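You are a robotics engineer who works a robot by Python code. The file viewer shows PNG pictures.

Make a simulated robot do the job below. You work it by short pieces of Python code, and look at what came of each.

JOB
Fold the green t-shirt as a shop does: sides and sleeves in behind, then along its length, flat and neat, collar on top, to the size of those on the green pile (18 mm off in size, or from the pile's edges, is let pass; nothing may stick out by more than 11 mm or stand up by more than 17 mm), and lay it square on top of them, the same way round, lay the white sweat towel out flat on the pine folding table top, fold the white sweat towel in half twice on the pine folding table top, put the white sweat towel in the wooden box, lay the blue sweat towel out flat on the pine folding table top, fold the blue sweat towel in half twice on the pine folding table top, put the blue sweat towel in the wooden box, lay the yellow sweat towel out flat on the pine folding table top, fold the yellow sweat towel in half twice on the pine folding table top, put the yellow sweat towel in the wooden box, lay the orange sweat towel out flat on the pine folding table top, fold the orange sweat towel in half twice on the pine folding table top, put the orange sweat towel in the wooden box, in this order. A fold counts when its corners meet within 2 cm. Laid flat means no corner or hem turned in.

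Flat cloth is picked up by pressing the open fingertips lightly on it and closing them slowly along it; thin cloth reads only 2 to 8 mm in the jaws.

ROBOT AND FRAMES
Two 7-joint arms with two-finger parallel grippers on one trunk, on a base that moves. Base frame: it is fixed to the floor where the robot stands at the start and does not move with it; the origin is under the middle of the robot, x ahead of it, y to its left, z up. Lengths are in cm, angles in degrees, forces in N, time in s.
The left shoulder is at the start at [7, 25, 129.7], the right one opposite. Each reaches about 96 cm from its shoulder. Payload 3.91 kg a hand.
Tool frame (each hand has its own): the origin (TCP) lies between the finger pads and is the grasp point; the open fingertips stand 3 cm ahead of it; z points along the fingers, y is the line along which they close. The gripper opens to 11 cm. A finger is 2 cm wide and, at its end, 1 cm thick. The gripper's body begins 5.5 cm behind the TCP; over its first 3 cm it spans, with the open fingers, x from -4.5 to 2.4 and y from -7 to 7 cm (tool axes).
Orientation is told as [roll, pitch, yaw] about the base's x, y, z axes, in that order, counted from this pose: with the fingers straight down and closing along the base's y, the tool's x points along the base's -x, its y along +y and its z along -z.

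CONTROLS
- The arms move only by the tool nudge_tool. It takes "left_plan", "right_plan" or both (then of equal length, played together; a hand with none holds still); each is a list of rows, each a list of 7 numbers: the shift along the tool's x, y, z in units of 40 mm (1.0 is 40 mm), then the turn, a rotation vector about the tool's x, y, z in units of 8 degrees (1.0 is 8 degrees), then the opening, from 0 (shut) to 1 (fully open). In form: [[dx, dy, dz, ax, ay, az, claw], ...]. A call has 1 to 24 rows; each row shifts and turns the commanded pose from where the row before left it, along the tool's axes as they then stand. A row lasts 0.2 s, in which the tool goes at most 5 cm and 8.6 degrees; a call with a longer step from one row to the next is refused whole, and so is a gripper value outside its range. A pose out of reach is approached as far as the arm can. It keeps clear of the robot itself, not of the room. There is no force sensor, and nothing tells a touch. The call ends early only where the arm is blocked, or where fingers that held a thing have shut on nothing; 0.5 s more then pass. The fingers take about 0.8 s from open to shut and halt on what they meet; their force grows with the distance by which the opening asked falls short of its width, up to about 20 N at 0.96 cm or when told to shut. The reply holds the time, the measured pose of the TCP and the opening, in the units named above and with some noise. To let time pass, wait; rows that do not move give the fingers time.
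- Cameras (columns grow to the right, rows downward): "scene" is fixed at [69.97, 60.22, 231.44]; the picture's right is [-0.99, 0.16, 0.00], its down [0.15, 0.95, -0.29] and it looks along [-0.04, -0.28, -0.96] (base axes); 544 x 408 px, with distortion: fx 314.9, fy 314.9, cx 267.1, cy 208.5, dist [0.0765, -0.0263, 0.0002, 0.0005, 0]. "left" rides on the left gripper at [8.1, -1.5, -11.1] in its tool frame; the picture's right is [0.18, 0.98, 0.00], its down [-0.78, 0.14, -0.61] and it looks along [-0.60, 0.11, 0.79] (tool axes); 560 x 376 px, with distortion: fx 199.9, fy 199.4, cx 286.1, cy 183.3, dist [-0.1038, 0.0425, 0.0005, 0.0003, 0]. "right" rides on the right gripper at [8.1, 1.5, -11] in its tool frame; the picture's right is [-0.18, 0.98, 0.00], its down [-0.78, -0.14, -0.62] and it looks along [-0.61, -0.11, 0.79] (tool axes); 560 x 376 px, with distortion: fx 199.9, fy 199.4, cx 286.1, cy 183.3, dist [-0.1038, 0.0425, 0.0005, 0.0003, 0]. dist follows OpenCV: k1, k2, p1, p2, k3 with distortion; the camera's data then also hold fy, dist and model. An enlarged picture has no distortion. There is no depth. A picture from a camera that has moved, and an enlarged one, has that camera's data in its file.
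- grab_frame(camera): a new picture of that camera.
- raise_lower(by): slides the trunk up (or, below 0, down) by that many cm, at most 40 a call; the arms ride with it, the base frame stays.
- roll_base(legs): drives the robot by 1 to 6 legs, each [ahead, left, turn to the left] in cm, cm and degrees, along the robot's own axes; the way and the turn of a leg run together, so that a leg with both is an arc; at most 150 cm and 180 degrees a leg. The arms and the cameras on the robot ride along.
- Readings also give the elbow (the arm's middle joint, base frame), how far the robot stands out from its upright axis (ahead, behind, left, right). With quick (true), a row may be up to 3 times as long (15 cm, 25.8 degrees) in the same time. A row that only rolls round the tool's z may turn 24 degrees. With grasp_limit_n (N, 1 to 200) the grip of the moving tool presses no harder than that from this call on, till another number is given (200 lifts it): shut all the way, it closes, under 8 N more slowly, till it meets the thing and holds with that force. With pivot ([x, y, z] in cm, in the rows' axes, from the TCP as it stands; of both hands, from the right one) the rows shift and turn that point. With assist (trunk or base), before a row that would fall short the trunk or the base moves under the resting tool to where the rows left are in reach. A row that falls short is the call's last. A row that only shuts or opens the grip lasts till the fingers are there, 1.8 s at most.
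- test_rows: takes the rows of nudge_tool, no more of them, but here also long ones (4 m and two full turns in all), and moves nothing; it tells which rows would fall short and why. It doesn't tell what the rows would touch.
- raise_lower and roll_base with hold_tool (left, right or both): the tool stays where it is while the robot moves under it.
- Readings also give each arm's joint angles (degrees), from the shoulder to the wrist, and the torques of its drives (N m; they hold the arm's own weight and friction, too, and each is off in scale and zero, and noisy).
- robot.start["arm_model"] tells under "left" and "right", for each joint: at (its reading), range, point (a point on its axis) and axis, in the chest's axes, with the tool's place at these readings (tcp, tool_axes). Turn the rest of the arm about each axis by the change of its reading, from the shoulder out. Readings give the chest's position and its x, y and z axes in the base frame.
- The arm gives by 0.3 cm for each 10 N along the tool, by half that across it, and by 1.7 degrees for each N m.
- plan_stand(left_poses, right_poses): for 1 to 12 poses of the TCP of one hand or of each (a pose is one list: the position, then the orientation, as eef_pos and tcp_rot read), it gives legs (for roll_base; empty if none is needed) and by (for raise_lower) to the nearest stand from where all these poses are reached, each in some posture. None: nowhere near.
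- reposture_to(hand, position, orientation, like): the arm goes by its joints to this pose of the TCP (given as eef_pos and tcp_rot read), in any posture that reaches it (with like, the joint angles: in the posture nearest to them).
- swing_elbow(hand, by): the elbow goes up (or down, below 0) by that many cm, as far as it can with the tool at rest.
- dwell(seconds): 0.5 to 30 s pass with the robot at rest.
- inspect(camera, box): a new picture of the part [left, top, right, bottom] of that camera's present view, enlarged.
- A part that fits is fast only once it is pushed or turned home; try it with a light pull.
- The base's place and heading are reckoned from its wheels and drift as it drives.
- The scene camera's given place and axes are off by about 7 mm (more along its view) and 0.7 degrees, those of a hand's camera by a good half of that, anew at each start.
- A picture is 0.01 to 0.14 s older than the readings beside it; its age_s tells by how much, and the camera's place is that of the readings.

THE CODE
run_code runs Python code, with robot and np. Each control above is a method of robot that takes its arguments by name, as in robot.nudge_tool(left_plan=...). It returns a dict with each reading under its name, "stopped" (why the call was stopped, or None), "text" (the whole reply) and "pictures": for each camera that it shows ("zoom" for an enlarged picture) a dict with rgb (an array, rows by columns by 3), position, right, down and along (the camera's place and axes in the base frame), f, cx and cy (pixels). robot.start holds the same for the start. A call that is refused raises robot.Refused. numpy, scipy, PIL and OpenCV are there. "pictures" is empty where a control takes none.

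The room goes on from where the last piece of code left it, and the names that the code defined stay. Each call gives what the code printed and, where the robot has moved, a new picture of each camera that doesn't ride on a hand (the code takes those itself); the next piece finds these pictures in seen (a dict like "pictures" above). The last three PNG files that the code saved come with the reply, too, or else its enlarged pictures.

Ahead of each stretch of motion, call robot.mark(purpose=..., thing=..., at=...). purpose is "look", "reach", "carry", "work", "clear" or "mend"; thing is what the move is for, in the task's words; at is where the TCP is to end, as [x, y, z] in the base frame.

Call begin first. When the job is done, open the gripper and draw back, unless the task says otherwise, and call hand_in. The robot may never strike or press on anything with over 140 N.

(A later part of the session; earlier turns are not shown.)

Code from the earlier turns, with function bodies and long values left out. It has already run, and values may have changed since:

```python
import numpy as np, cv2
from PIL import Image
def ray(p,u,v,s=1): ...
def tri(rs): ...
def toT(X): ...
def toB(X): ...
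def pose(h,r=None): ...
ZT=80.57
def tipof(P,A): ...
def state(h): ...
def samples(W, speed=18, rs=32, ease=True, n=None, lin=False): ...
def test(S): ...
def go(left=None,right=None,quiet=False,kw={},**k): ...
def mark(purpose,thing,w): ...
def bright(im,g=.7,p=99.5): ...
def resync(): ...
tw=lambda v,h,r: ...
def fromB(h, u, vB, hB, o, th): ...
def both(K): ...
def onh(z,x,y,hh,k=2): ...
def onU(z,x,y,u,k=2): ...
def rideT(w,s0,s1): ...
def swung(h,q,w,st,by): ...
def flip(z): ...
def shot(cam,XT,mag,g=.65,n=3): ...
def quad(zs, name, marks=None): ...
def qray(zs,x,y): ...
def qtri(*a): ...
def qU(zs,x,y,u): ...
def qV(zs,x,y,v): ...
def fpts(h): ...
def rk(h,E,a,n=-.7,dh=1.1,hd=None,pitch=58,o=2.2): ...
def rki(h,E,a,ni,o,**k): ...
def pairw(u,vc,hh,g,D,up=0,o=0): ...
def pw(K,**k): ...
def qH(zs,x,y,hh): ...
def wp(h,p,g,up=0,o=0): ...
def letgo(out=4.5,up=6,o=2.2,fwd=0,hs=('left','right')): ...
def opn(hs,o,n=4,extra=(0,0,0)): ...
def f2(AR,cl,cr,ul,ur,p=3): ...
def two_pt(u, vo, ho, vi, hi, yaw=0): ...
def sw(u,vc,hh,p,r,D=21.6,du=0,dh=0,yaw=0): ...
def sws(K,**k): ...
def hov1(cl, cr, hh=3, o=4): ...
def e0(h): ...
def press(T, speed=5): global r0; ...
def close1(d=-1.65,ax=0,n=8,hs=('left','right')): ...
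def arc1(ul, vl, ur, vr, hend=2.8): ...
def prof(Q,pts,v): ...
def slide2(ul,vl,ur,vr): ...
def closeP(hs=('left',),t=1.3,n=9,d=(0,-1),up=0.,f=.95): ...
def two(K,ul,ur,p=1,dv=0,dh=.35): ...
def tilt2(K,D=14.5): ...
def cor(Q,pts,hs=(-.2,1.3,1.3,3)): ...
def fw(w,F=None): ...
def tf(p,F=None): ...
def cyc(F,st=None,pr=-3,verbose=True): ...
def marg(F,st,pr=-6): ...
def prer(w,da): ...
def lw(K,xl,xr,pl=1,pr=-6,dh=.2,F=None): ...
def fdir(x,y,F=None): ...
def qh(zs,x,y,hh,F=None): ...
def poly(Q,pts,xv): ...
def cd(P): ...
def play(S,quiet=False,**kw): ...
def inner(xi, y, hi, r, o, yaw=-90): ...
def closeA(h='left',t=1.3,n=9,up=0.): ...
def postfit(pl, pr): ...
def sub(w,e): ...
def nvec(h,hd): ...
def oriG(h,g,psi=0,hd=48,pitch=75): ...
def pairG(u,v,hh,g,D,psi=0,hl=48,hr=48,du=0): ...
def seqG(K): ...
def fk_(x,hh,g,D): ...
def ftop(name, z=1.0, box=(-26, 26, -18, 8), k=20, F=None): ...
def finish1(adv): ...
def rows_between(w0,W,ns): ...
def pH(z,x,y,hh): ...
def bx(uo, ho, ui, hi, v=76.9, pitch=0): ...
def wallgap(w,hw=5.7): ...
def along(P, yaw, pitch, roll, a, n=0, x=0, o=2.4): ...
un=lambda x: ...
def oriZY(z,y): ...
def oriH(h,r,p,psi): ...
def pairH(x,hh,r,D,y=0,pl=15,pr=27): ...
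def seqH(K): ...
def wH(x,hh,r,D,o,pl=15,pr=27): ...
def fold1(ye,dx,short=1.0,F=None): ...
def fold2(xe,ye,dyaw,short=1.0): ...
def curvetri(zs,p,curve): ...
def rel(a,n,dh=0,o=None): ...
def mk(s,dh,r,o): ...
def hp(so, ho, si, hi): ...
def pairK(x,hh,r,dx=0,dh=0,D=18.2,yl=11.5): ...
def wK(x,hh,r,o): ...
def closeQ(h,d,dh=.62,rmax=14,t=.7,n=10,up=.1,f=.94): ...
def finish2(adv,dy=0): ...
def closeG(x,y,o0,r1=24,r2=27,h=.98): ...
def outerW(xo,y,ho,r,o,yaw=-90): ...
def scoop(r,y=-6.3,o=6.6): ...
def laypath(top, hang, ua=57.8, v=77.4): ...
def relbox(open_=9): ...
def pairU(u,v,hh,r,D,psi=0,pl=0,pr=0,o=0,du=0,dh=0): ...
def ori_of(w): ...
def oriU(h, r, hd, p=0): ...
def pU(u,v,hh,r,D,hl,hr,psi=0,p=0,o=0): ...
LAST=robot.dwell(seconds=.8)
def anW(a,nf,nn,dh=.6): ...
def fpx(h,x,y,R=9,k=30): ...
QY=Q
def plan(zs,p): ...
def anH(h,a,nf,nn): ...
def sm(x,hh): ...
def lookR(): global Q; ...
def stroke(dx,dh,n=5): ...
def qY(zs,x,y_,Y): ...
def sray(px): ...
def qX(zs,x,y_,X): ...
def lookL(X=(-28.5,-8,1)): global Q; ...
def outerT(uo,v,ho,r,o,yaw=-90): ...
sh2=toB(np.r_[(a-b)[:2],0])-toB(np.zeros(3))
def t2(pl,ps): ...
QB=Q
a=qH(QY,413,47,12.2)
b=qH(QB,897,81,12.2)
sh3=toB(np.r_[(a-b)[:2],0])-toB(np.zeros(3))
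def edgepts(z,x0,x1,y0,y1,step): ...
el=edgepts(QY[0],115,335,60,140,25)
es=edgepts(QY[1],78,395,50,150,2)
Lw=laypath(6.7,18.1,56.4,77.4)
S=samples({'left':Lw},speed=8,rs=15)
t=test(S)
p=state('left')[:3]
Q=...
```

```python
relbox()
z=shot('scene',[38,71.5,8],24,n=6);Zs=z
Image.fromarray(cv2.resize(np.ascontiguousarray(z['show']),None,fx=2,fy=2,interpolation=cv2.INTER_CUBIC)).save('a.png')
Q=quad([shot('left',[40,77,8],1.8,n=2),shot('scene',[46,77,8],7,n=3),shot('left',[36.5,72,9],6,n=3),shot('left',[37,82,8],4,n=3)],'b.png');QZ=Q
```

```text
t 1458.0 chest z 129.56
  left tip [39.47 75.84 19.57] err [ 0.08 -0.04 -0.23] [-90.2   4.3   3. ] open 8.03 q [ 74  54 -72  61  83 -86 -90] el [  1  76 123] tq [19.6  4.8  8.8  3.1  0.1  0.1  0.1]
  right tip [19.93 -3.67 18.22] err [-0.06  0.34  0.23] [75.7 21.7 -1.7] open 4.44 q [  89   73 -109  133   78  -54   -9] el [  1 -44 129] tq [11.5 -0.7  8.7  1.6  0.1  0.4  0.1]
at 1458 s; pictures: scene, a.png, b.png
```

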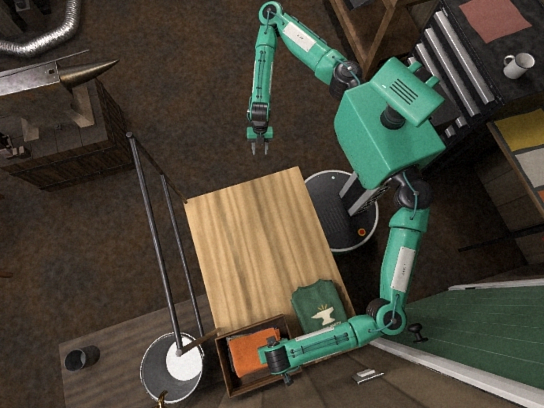

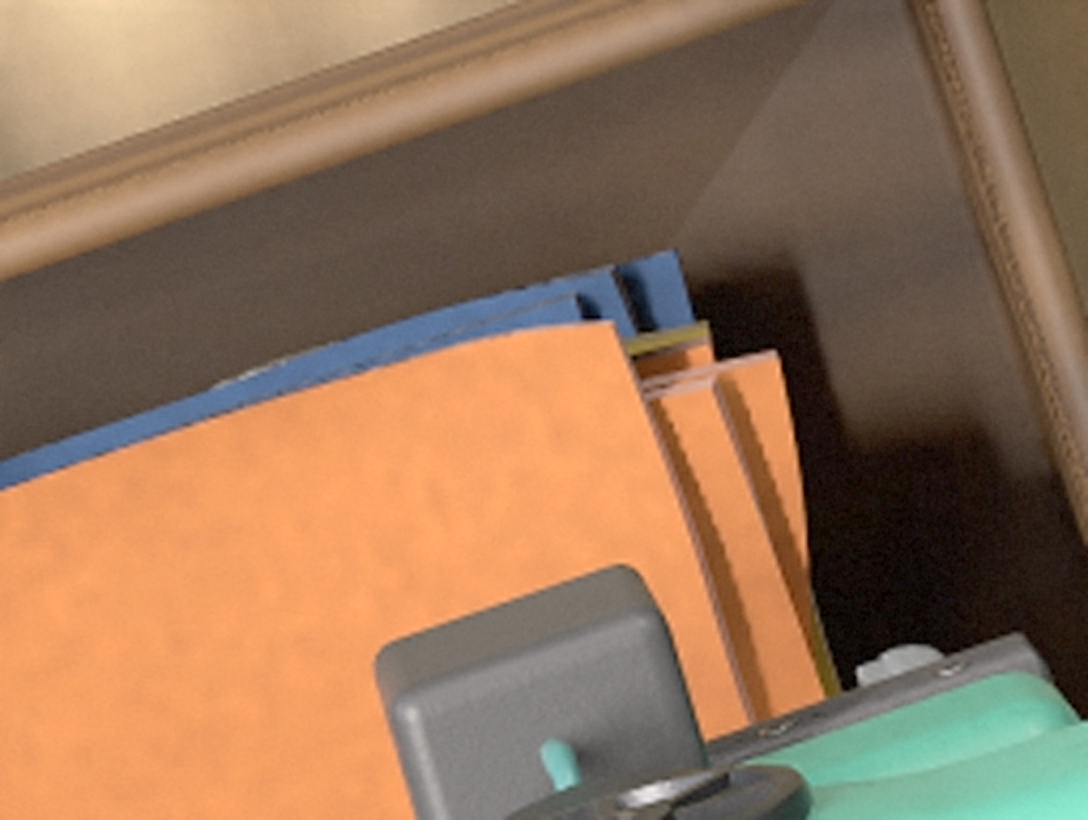

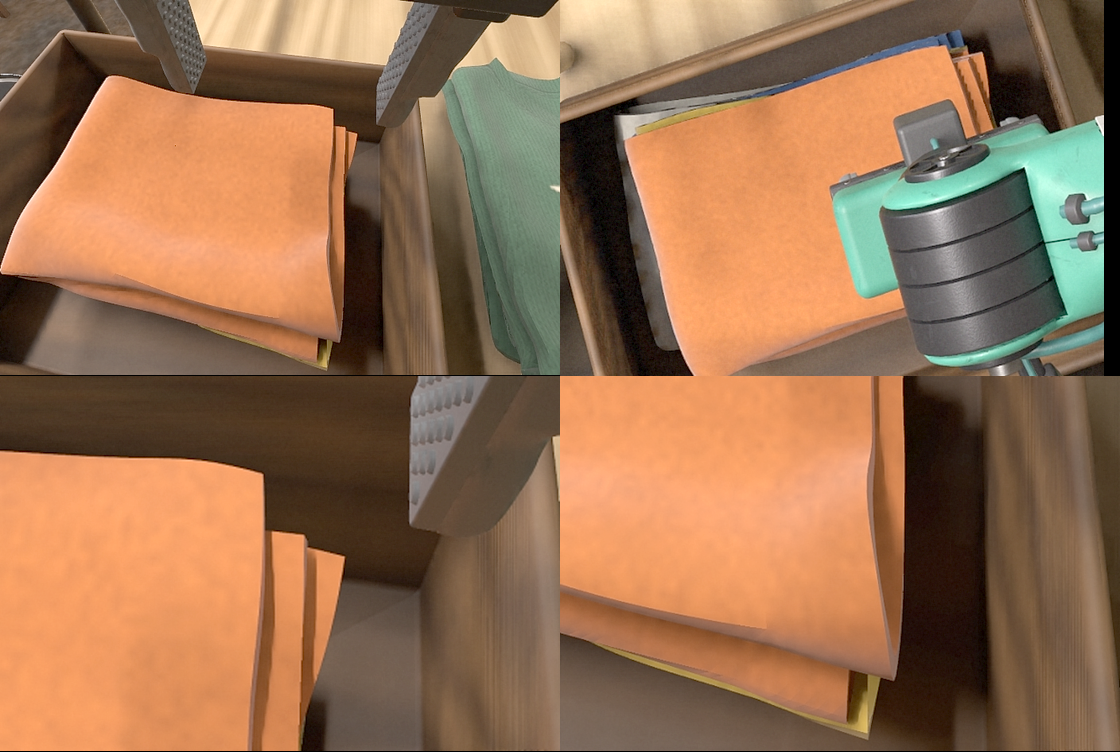

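```python
a=qH(Q,413,62,12.2);print(a)
def t3(pl,ps):
    o,d=ray(Zs,ps[0]/2,ps[1]/2,1);X,e=tri([qray(Q,*pl),(o+sh3,d)]);return (toT(X)-[0,0,ZT]).round(2),np.round(e[0],2)
for n_,pl,ps in(('L4',(263,474),(612,322)),('L3',(305,535),(714,381)),('L2',(344,556),(777,352))): print(n_,t3(pl,ps))
cd([pH(Zs,612/2,322/2,10.2),pH(Zs,714/2,381/2,9.6),pH(Zs,777/2,352/2,9.1),pH(Zs,710/2,343/2,8.5)])
```

```text
[31.09 66.74 12.2 ]
L4 (array([36.95, 70.69, 10.21]), np.float64(0.07))
L3 (array([35.89, 71.82,  9.76]), np.float64(0.09))
L2 (array([34.97, 71.8 ,  9.06]), np.float64(0.11))
[[37.03, 70.26, 10.2], [35.99, 71.39, 9.6], [35.08, 71.35, 9.1], [35.88, 71.02, 8.5]]
max horizontal 2.23
at 1458 s; pictures: none, as the robot has not moved
```

```python
def edgeo(z,x0,x1,y0,y1,step):
    im=z['show'].astype(int);out=[]
    for x in range(x0,x1,step):
        c=im[y0:y1,x];m=(c[:,0]>205)&(c[:,0]-c[:,1]>55)&(c[:,1]>120)
        if m.any(): out.append((x,y0+int(np.argmax(m))))
    return out
el=edgeo(QZ[0],115,333,66,140,22);es=edgeo(QZ[1],70,388,40,160,1)
for pl in el:
    best=min((tri([ray(QZ[0],*pl,1),(lambda r:(r[0]+sh3,r[1]))(ray(QZ[1],*ps,1))]) for ps in es),key=lambda r:r[1][0])
    print(pl,(toT(best[0])-[0,0,ZT]).round(2),np.round(best[1][0],2))
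Q=quad([shot('left',[31.5,67.5,12],6,n=3,g=.55),shot('left',[40,74,9],3,n=3,g=1.0)],'b.png')
```

```text
(115, 76) [56.2  69.92  9.24] 0.0
(137, 82) [54.13 70.04  8.94] 0.01
(159, 88) [52.05 70.13  8.64] 0.01
(181, 94) [50.01 70.27  8.39] 0.01
(203, 98) [47.94 70.36  8.4 ] 0.01
(225, 100) [45.9  70.36  8.61] 0.0
(247, 102) [43.95 70.33  8.75] 0.01
(269, 104) [42.04 70.35  8.96] 0.0
(291, 105) [40.18 70.39  9.36] 0.01
(313, 105) [38.4  70.45  9.92] 0.01
at 1458 s; pictures: b.png
```

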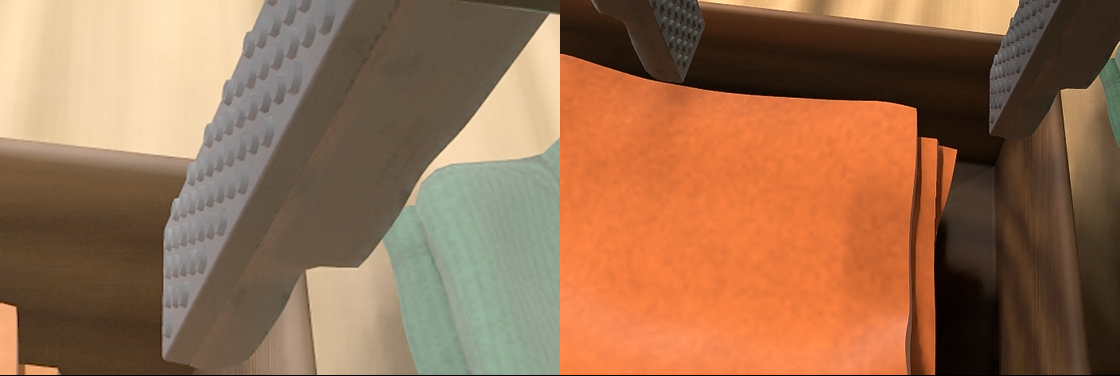

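```python
Lw=[[40.8,74.3,14.5,-90,2,1.5,3.5],[41.6,73.4,11.3,-90,0,0,.6],[41.7,73.3,10.2,-90,0,0,0]]
S=samples({'left':Lw},speed=7);t=test(S);print(t[:200]);assert 'every row' in t
mark('mend','orange sweat towel',[40.5,73.8,9])
play(S)
def lookB():
    global Q,Zs
    Zs=shot('scene',[38,71.5,8],24,n=4)
    Q=quad([shot('left',[39,73,9.3],4.5,n=3,g=.8),Zs,shot('left',[43,76,9],1.8,n=2,g=.8),shot('left',[36.5,72,9.5],6,n=2)],'b.png')
    print((tipof(*pose('left'))-[0,0,ZT]).round(2))
lookB()
```

```text
left 10 rows, max step 1.4 1.3
every row is in reach
t 1460.4 chest z 129.61
  left tip [41.76 73.14  9.94] err [ 0.07 -0.15 -0.26] [-90.4   0.1  -0.1] open 0.0 q [ 68  44 -74  52  78 -81 -90] el [  5  71 119] tq [20.3  5.1  8.9  3.  -0.2  0.2  0.1]
  right tip [19.92 -3.65 18.21] err [-0.06  0.36  0.22] [75.7 21.7 -1.7] open 4.44 q [  89   73 -109  133   78  -54   -9] el [  1 -44 129] tq [11.9 -0.   8.5  1.8  0.2  0.4  0. ]
[41.76 73.14  9.94]
at 1460 s; pictures: scene, b.png
```

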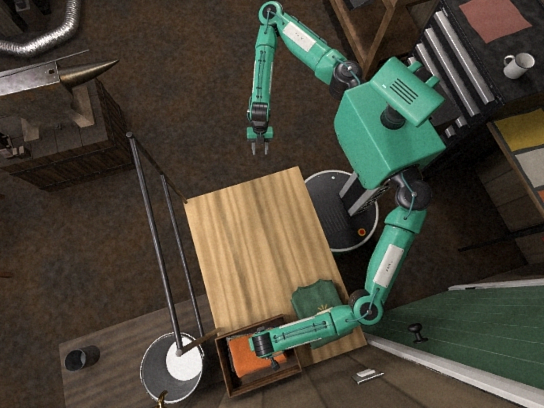

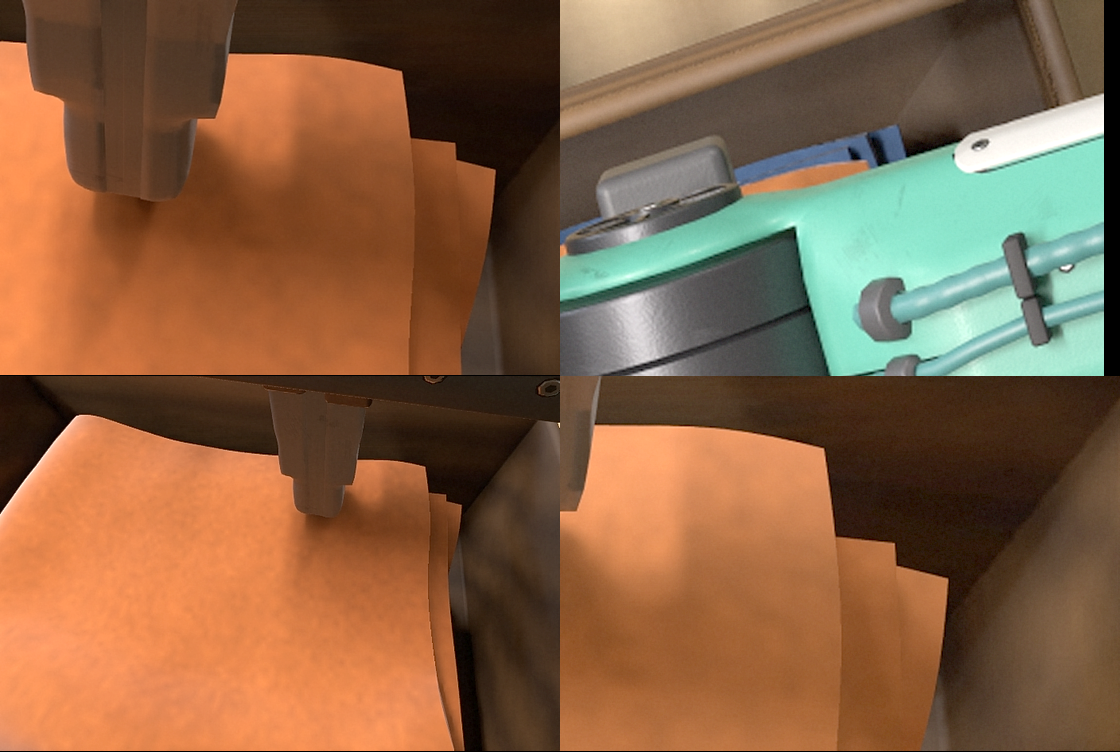

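```python
def strokeL(ds,ns):
    w=state('left');W=[];x=w.copy()
    for d in ds: x=x.copy();x[:3]+=d;W.append(x)
    play({'left':rows_between(w,W,ns)},quiet=True)
strokeL([(0,0,-.55),(-.5,.25,-.2)],[2,3]);lookB()
```

```text
[41.3  73.35  9.2 ]
at 1462 s; pictures: scene, b.png
```

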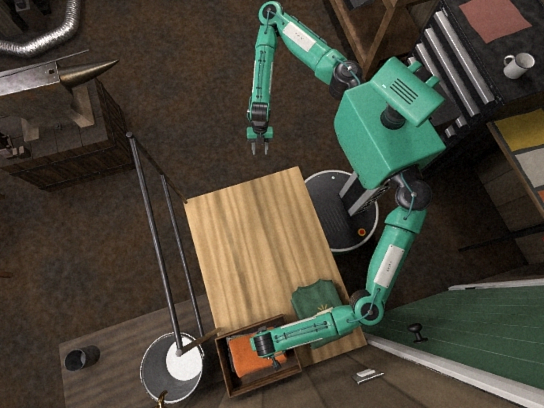

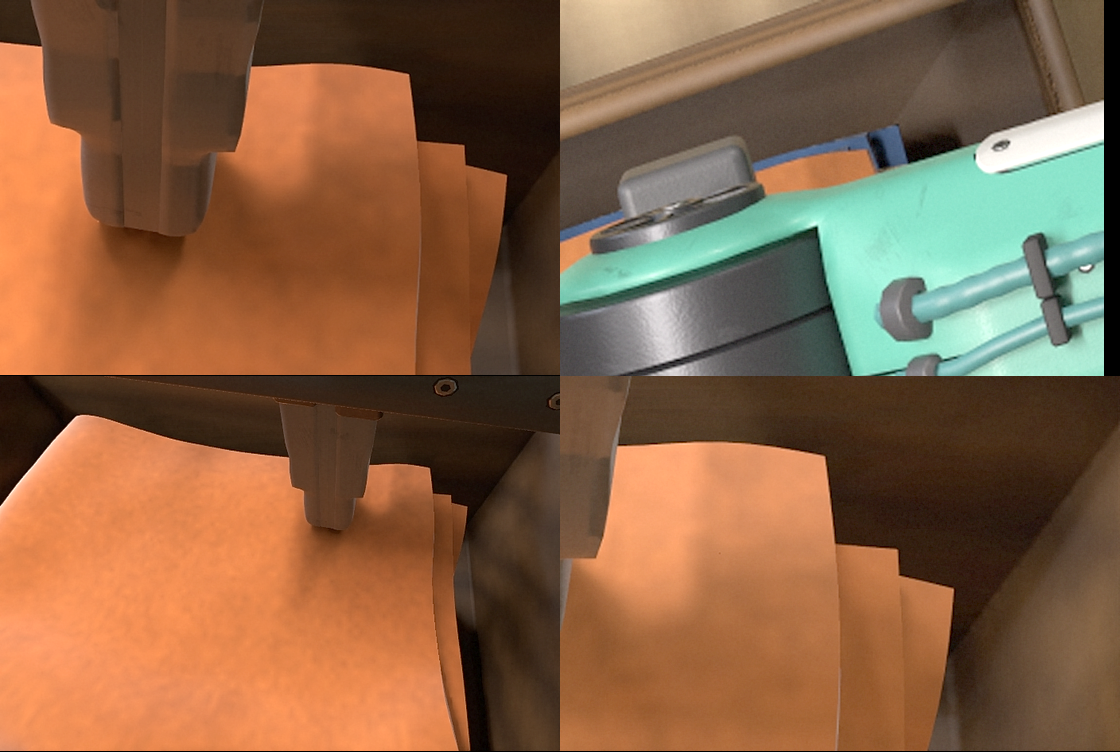

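```python
strokeL([(-.6,.3,-.08)],[4]);lookB()
```

```text
[40.72 73.73  9.08]
at 1463 s; pictures: scene, b.png
```

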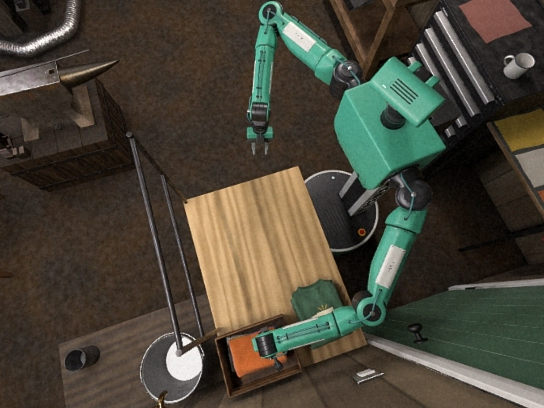

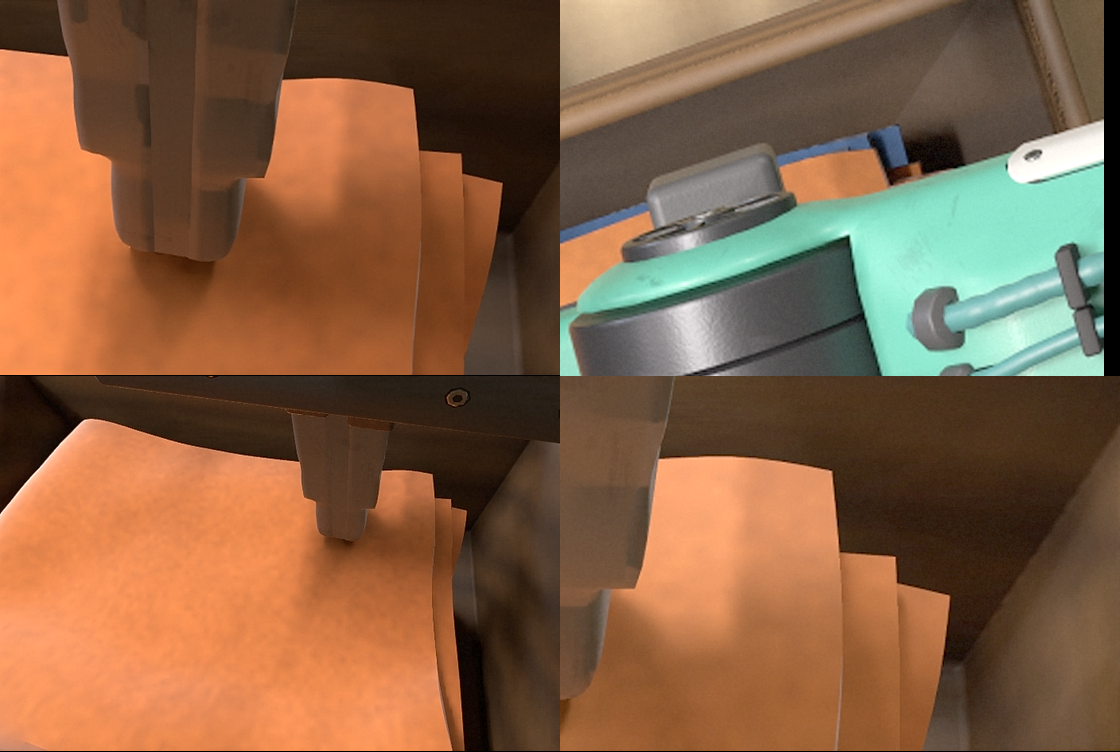

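```python
strokeL([(-.08,.04,-.3),(-.55,.28,0)],[2,3]);lookB()
```

```text
[40.09 74.05  8.81]
at 1465 s; pictures: scene, b.png
```

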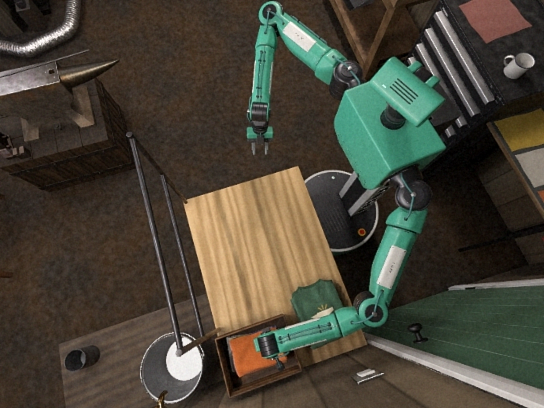

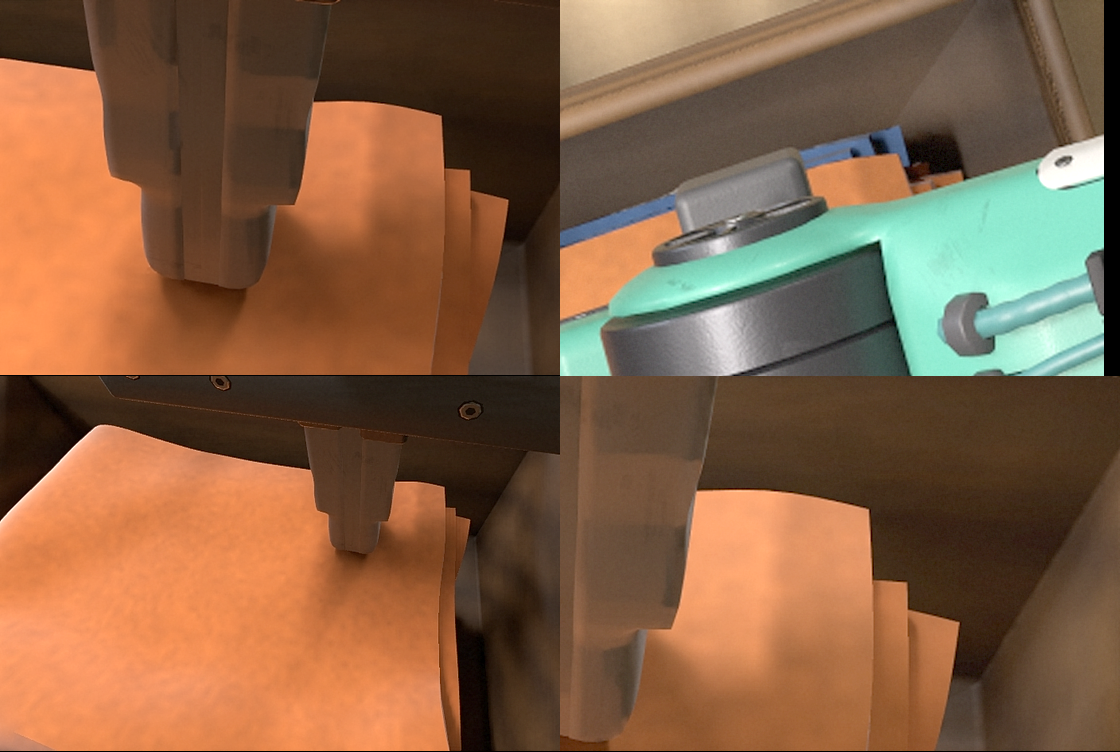

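```python
strokeL([(-.45,.45,0)],[4]);lookB()
QS2=Q
w=state('left');w1=w.copy();w1[2]+=2.5;w2=[w[0]+.6,w[1]+1,w[2]+10.5,-90,3,0,3]
mark('clear','orange sweat towel',w2)
go(left=[w1,w2],speed=7,quiet=True)
z=shot('scene',[38,71.5,8],24,n=6);Zs=z
Image.fromarray(cv2.resize(np.ascontiguousarray(z['show']),None,fx=2,fy=2,interpolation=cv2.INTER_CUBIC)).save('a.png')
Q=quad([shot('left',[43,77,8],1.8,n=2),shot('scene',[46,77,8],7,n=3),shot('left',[36.5,72,9],6,n=3),shot('left',[37,82,8],4,n=3)],'c.png')
```

```text
[39.63 74.53  8.83]
at 1469 s; pictures: scene, b.png, a.png, c.png
```

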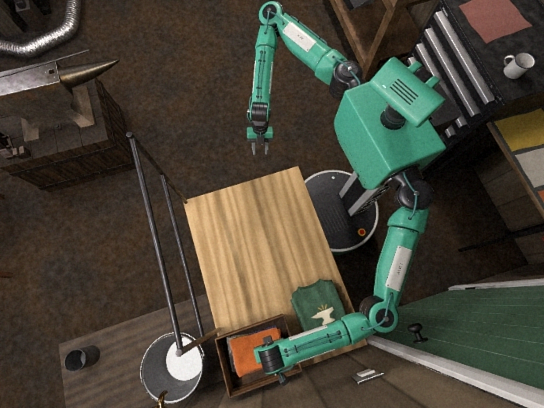

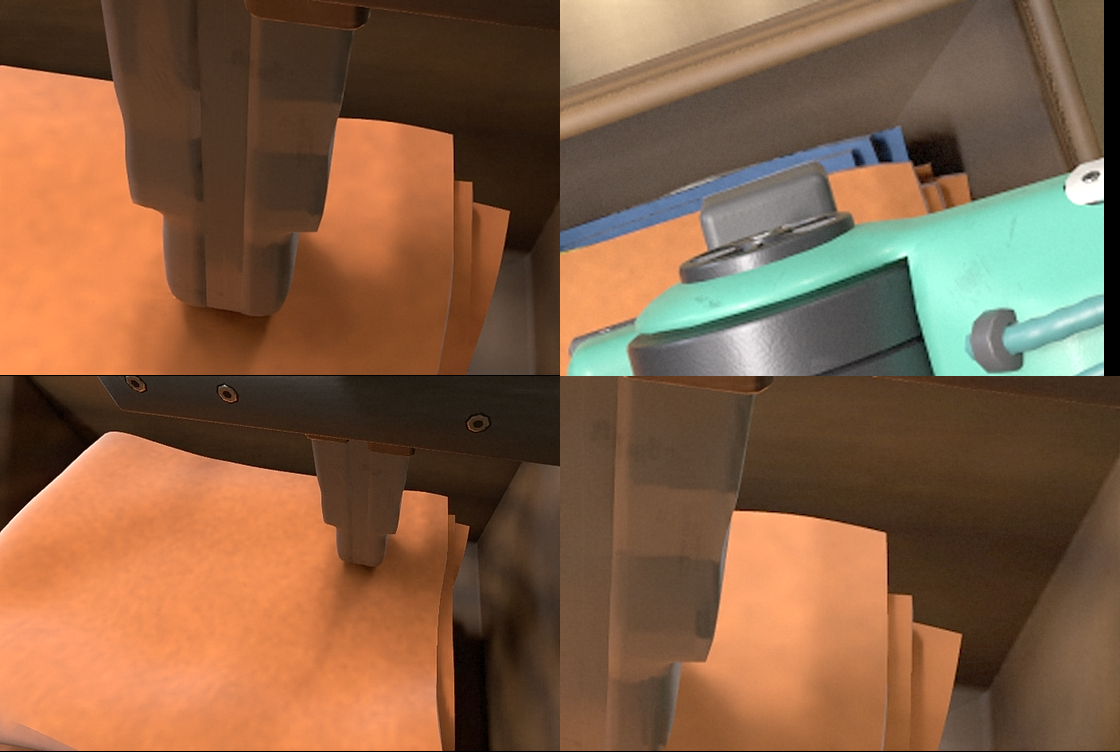

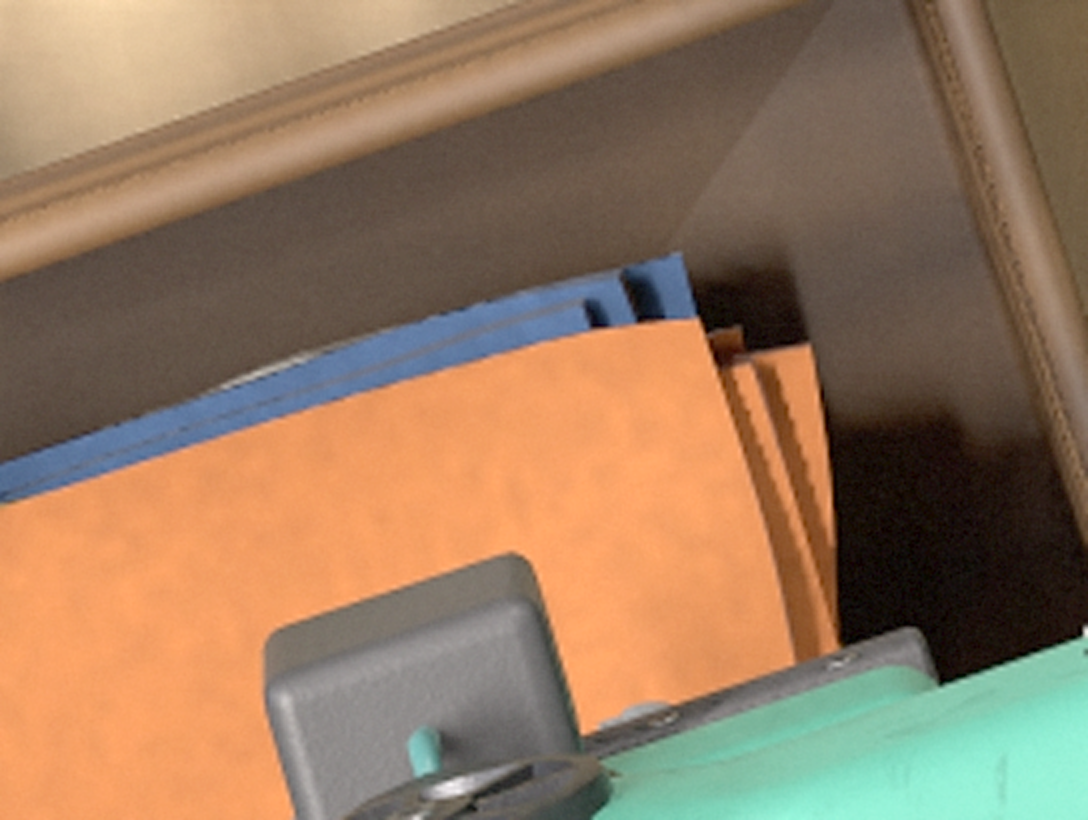

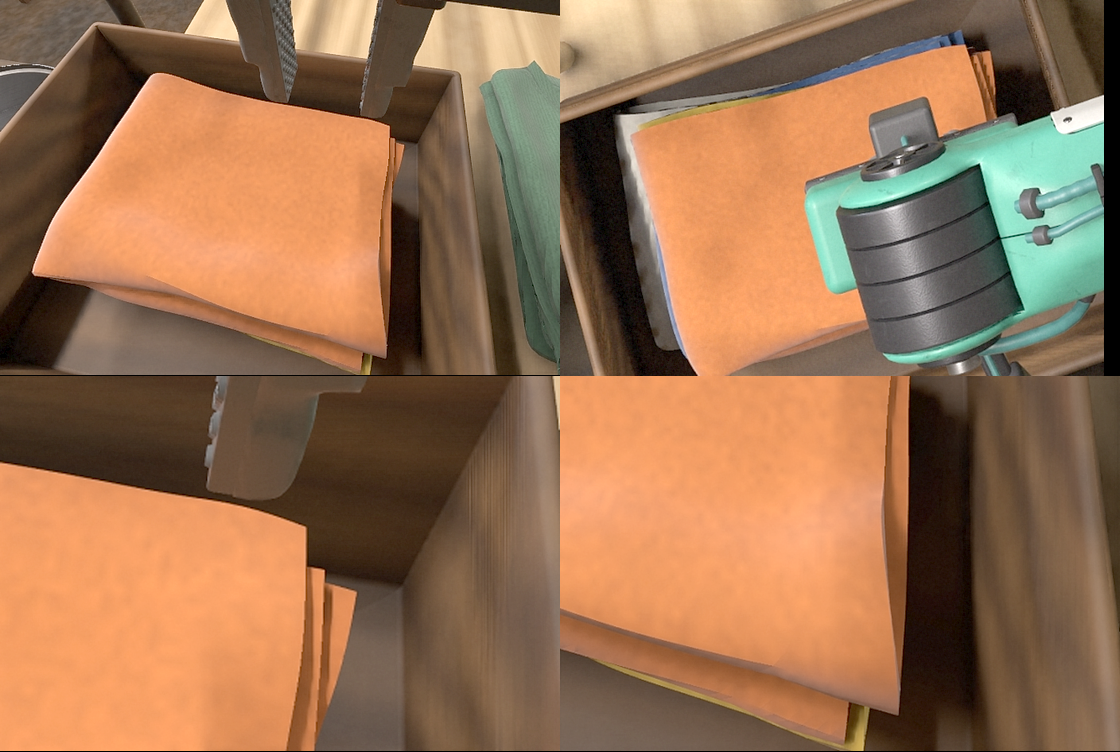

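```python
P=[]
for n_,pl,ps in(('L4',(306,526),(698,320)),('L3',(324,569),(752,364)),('L2',(356,592),(809,346))):
    X,e=t3(pl,ps);P.append(X);print(n_,X,e)
P=np.array(P);print('3D',[round(float(np.linalg.norm(P[i]-P[j])),2) for i,j in((0,1),(1,2),(0,2))])
cd([pH(Zs,698/2,320/2,P[0][2]),pH(Zs,752/2,364/2,P[1][2]),pH(Zs,809/2,346/2,P[2][2]),pH(Zs,740/2,326/2,P[2][2]-.5)])
cd([pH(Zs,584/2,299/2,5.4),pH(Zs,620/2,270/2,4.9),pH(Zs,681/2,253/2,4.4)])
```

```text
L4 [35.83 71.12  8.96] 0.1
L3 [35.33 71.89  8.54] 0.1
L2 [34.51 71.97  7.88] 0.13
3D [1.01, 1.06, 1.91]
[[35.95, 70.67, 8.96], [35.44, 71.43, 8.54], [34.64, 71.51, 7.88], [35.43, 71.03, 7.38]]
max horizontal 1.56
[[37.3, 70.22, 5.4], [36.72, 70.05, 4.9], [35.87, 70.13, 4.4]]
max horizontal 1.43
at 1469 s; pictures: none, as the robot has not moved
```

```python
w=state('left')
Lw=[[40.7,74.2,14,-90,1.5,0,1.2],[40.9,73.7,10.6,-90,0,0,0],[40.9,73.7,9.6,-90,0,0,0]]
mark('mend','orange sweat towel',[40.1,74.3,9])
go(left=Lw,speed=8,quiet=True)
strokeL([(-.05,.03,-.55),(-.75,.55,0)],[2,4]);lookB()
```

```text
[40.18 74.12  8.84]
at 1472 s; pictures: scene, b.png
```

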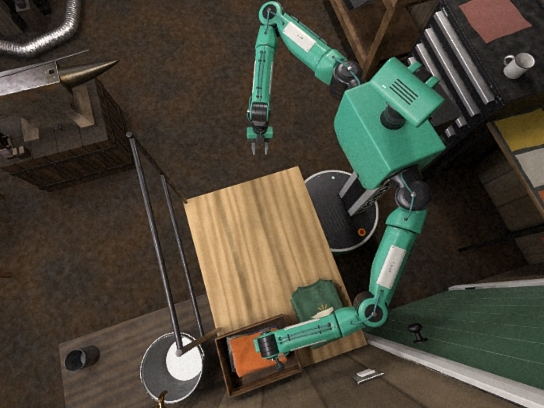

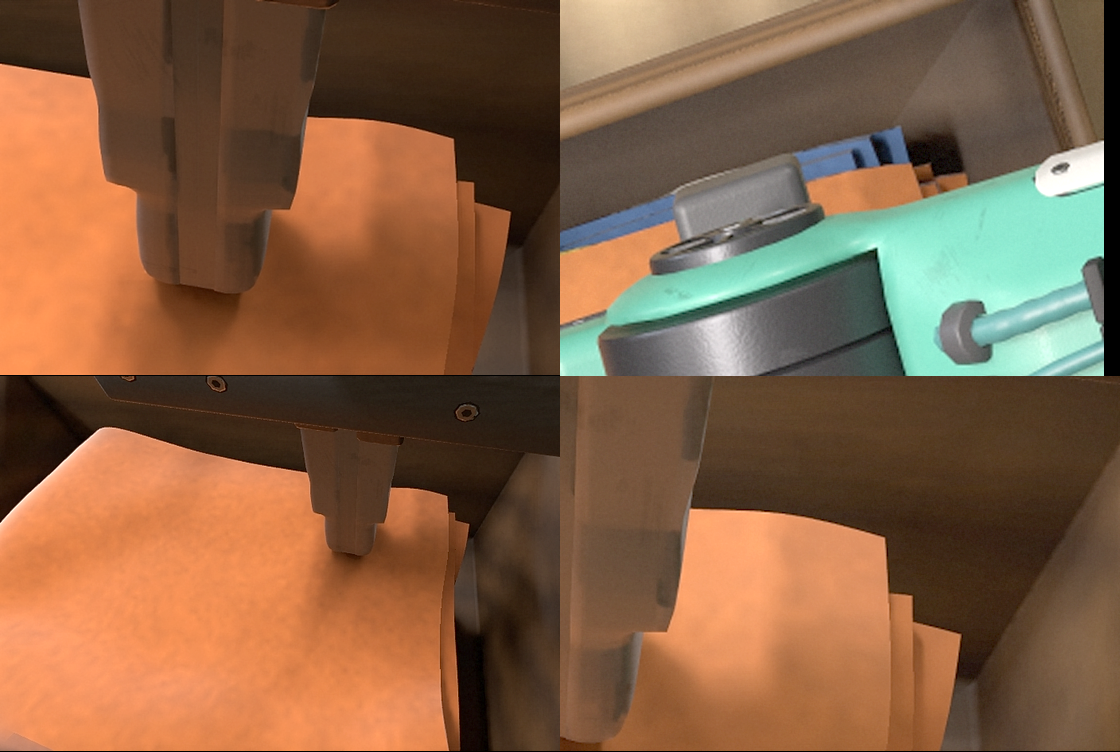

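```python
strokeL([(-.05,.03,-.33),(-.55,.38,0)],[2,3]);lookB()
```

```text
[39.67 74.56  8.48]
at 1474 s; pictures: scene, b.png
```

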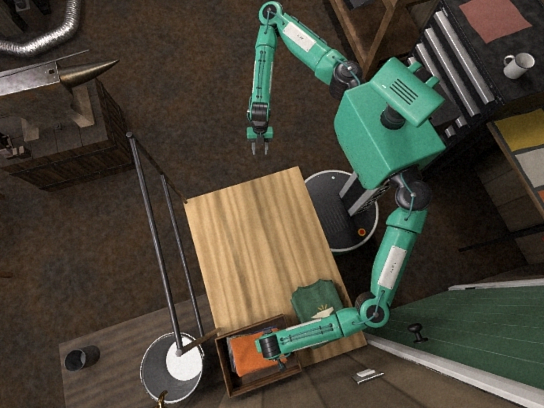

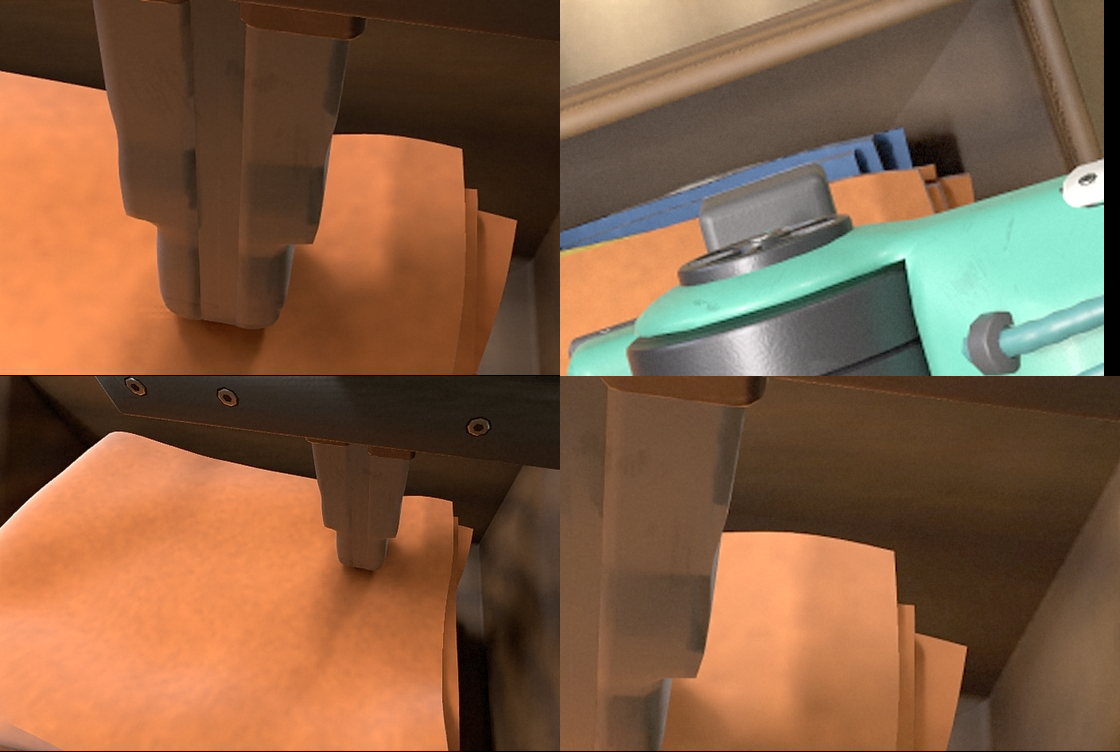

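```python
w=state('left');w1=w.copy();w1[2]+=3
Lw=[w1,[39.5,73.5,18,-89,2,0,3],[35,64,25,-82,6,0,6],[27,47,28,-70,12,0,8]]
S=samples({'left':Lw},speed=14);t=test(S);print(t[:200]);assert 'every row' in t
mark('clear','orange sweat towel',Lw[-1])
play(S)
z=shot('scene',[38,71.5,8],24,n=6);Zs=z
Image.fromarray(cv2.resize(np.ascontiguousarray(z['show']),None,fx=2,fy=2,interpolation=cv2.INTER_CUBIC)).save('a.png')
z=shot('scene',[31,74,5],3.6,n=4)
Image.fromarray(cv2.resize(np.ascontiguousarray(z['show']),None,fx=2,fy=2,interpolation=cv2.INTER_CUBIC)).save('b.png')
```

```text
left 18 rows, max step 3.0 1.9
every row is in reach
t 1478.3 chest z 129.57
  left tip [26.96 47.1  27.91] err [-0.03  0.1  -0.08] [-70.4  11.9  -0.2] open 7.96 q [ 73  57 -68 112  89 -90 -23] el [ -1  77 124] tq [15.9  3.6 11.3  2.4  0.   0.3 -0. ]
  right tip [19.94 -3.68 18.2 ] err [-0.05  0.33  0.21] [75.7 21.7 -1.7] open 4.44 q [  89   73 -109  133   78  -54   -9] el [  1 -44 129] tq [12.2  0.6  8.4  2.   0.1  0.4  0. ]
at 1478 s; pictures: scene, a.png, b.png
```

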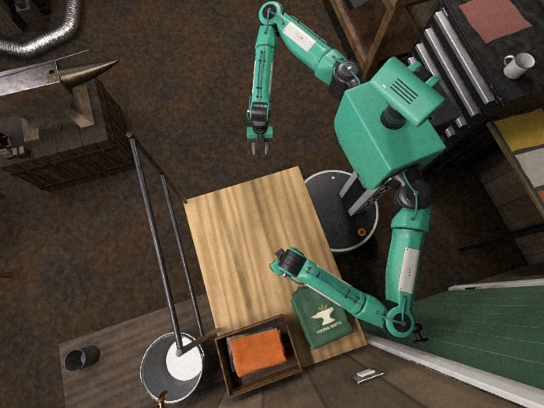

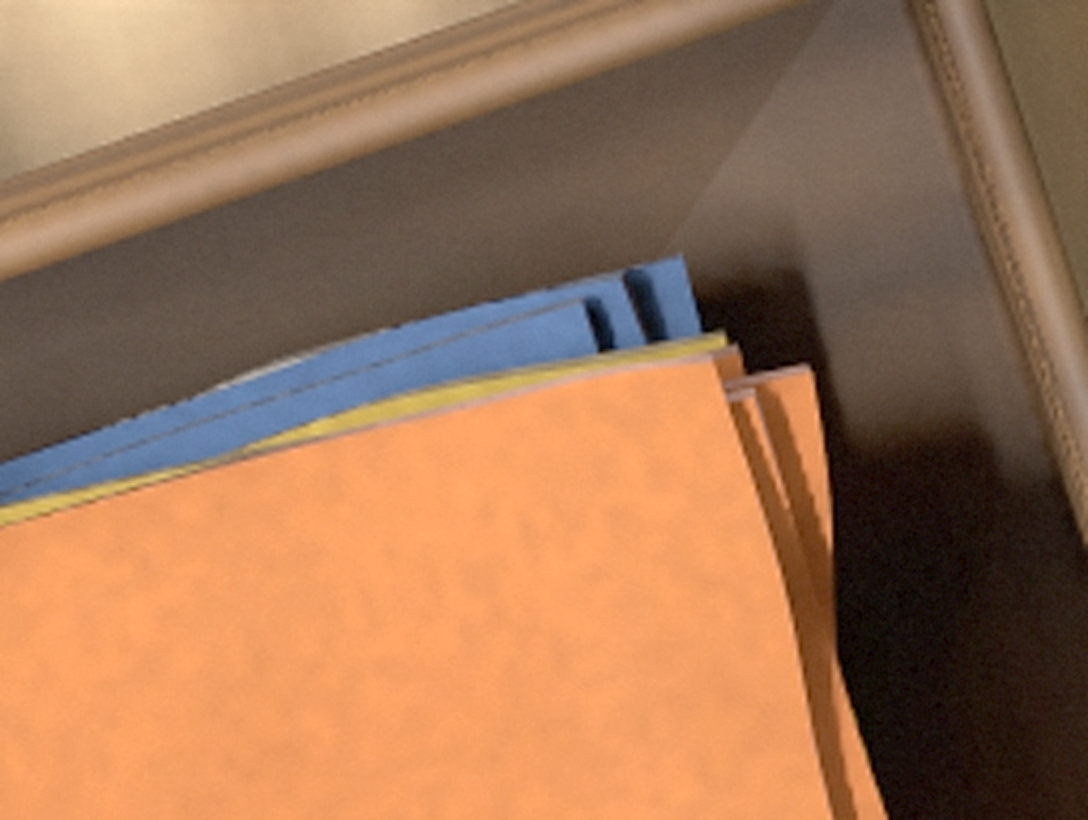

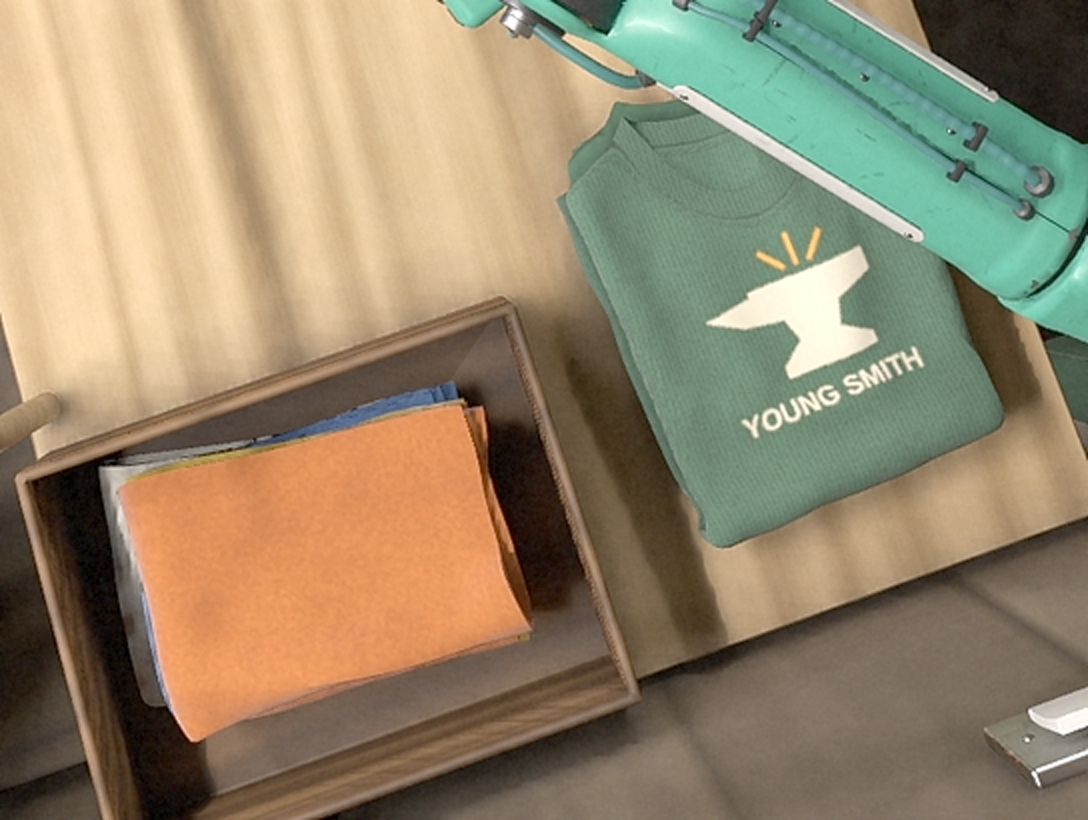

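```python
cd([pH(Zs,712/2,354/2,9.2),pH(Zs,752/2,390/2,8.8),pH(Zs,810/2,366/2,8.2),pH(Zs,738/2,346/2,7.7)])
a=robot.start['pictures']['scene']['rgb'];b=robot.grab_frame(camera='scene')['pictures']['scene']['rgb']
Image.fromarray(cv2.resize(bright(np.hstack([a,b]),.75),None,fx=1.5,fy=1.5,interpolation=cv2.INTER_CUBIC)).save('a.png')
print(LAST['left_opening'],LAST['right_opening'])
```

```text
[[35.9, 71.1, 9.2], [35.54, 71.72, 8.8], [34.71, 71.72, 8.2], [35.53, 71.23, 7.7]]
max horizontal 1.34
7.96 4.44
at 1478 s; pictures: a.png
```

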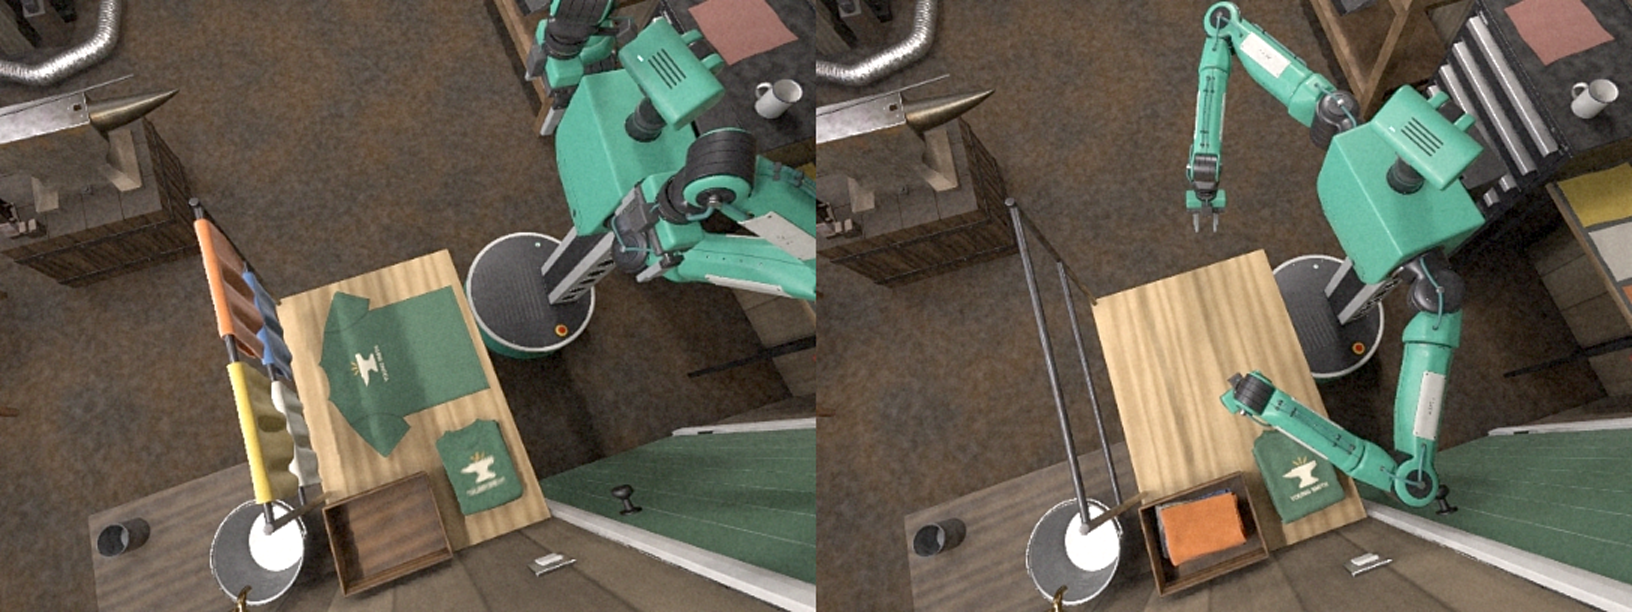

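Request:
hand_in()

```text
Handed in.
```

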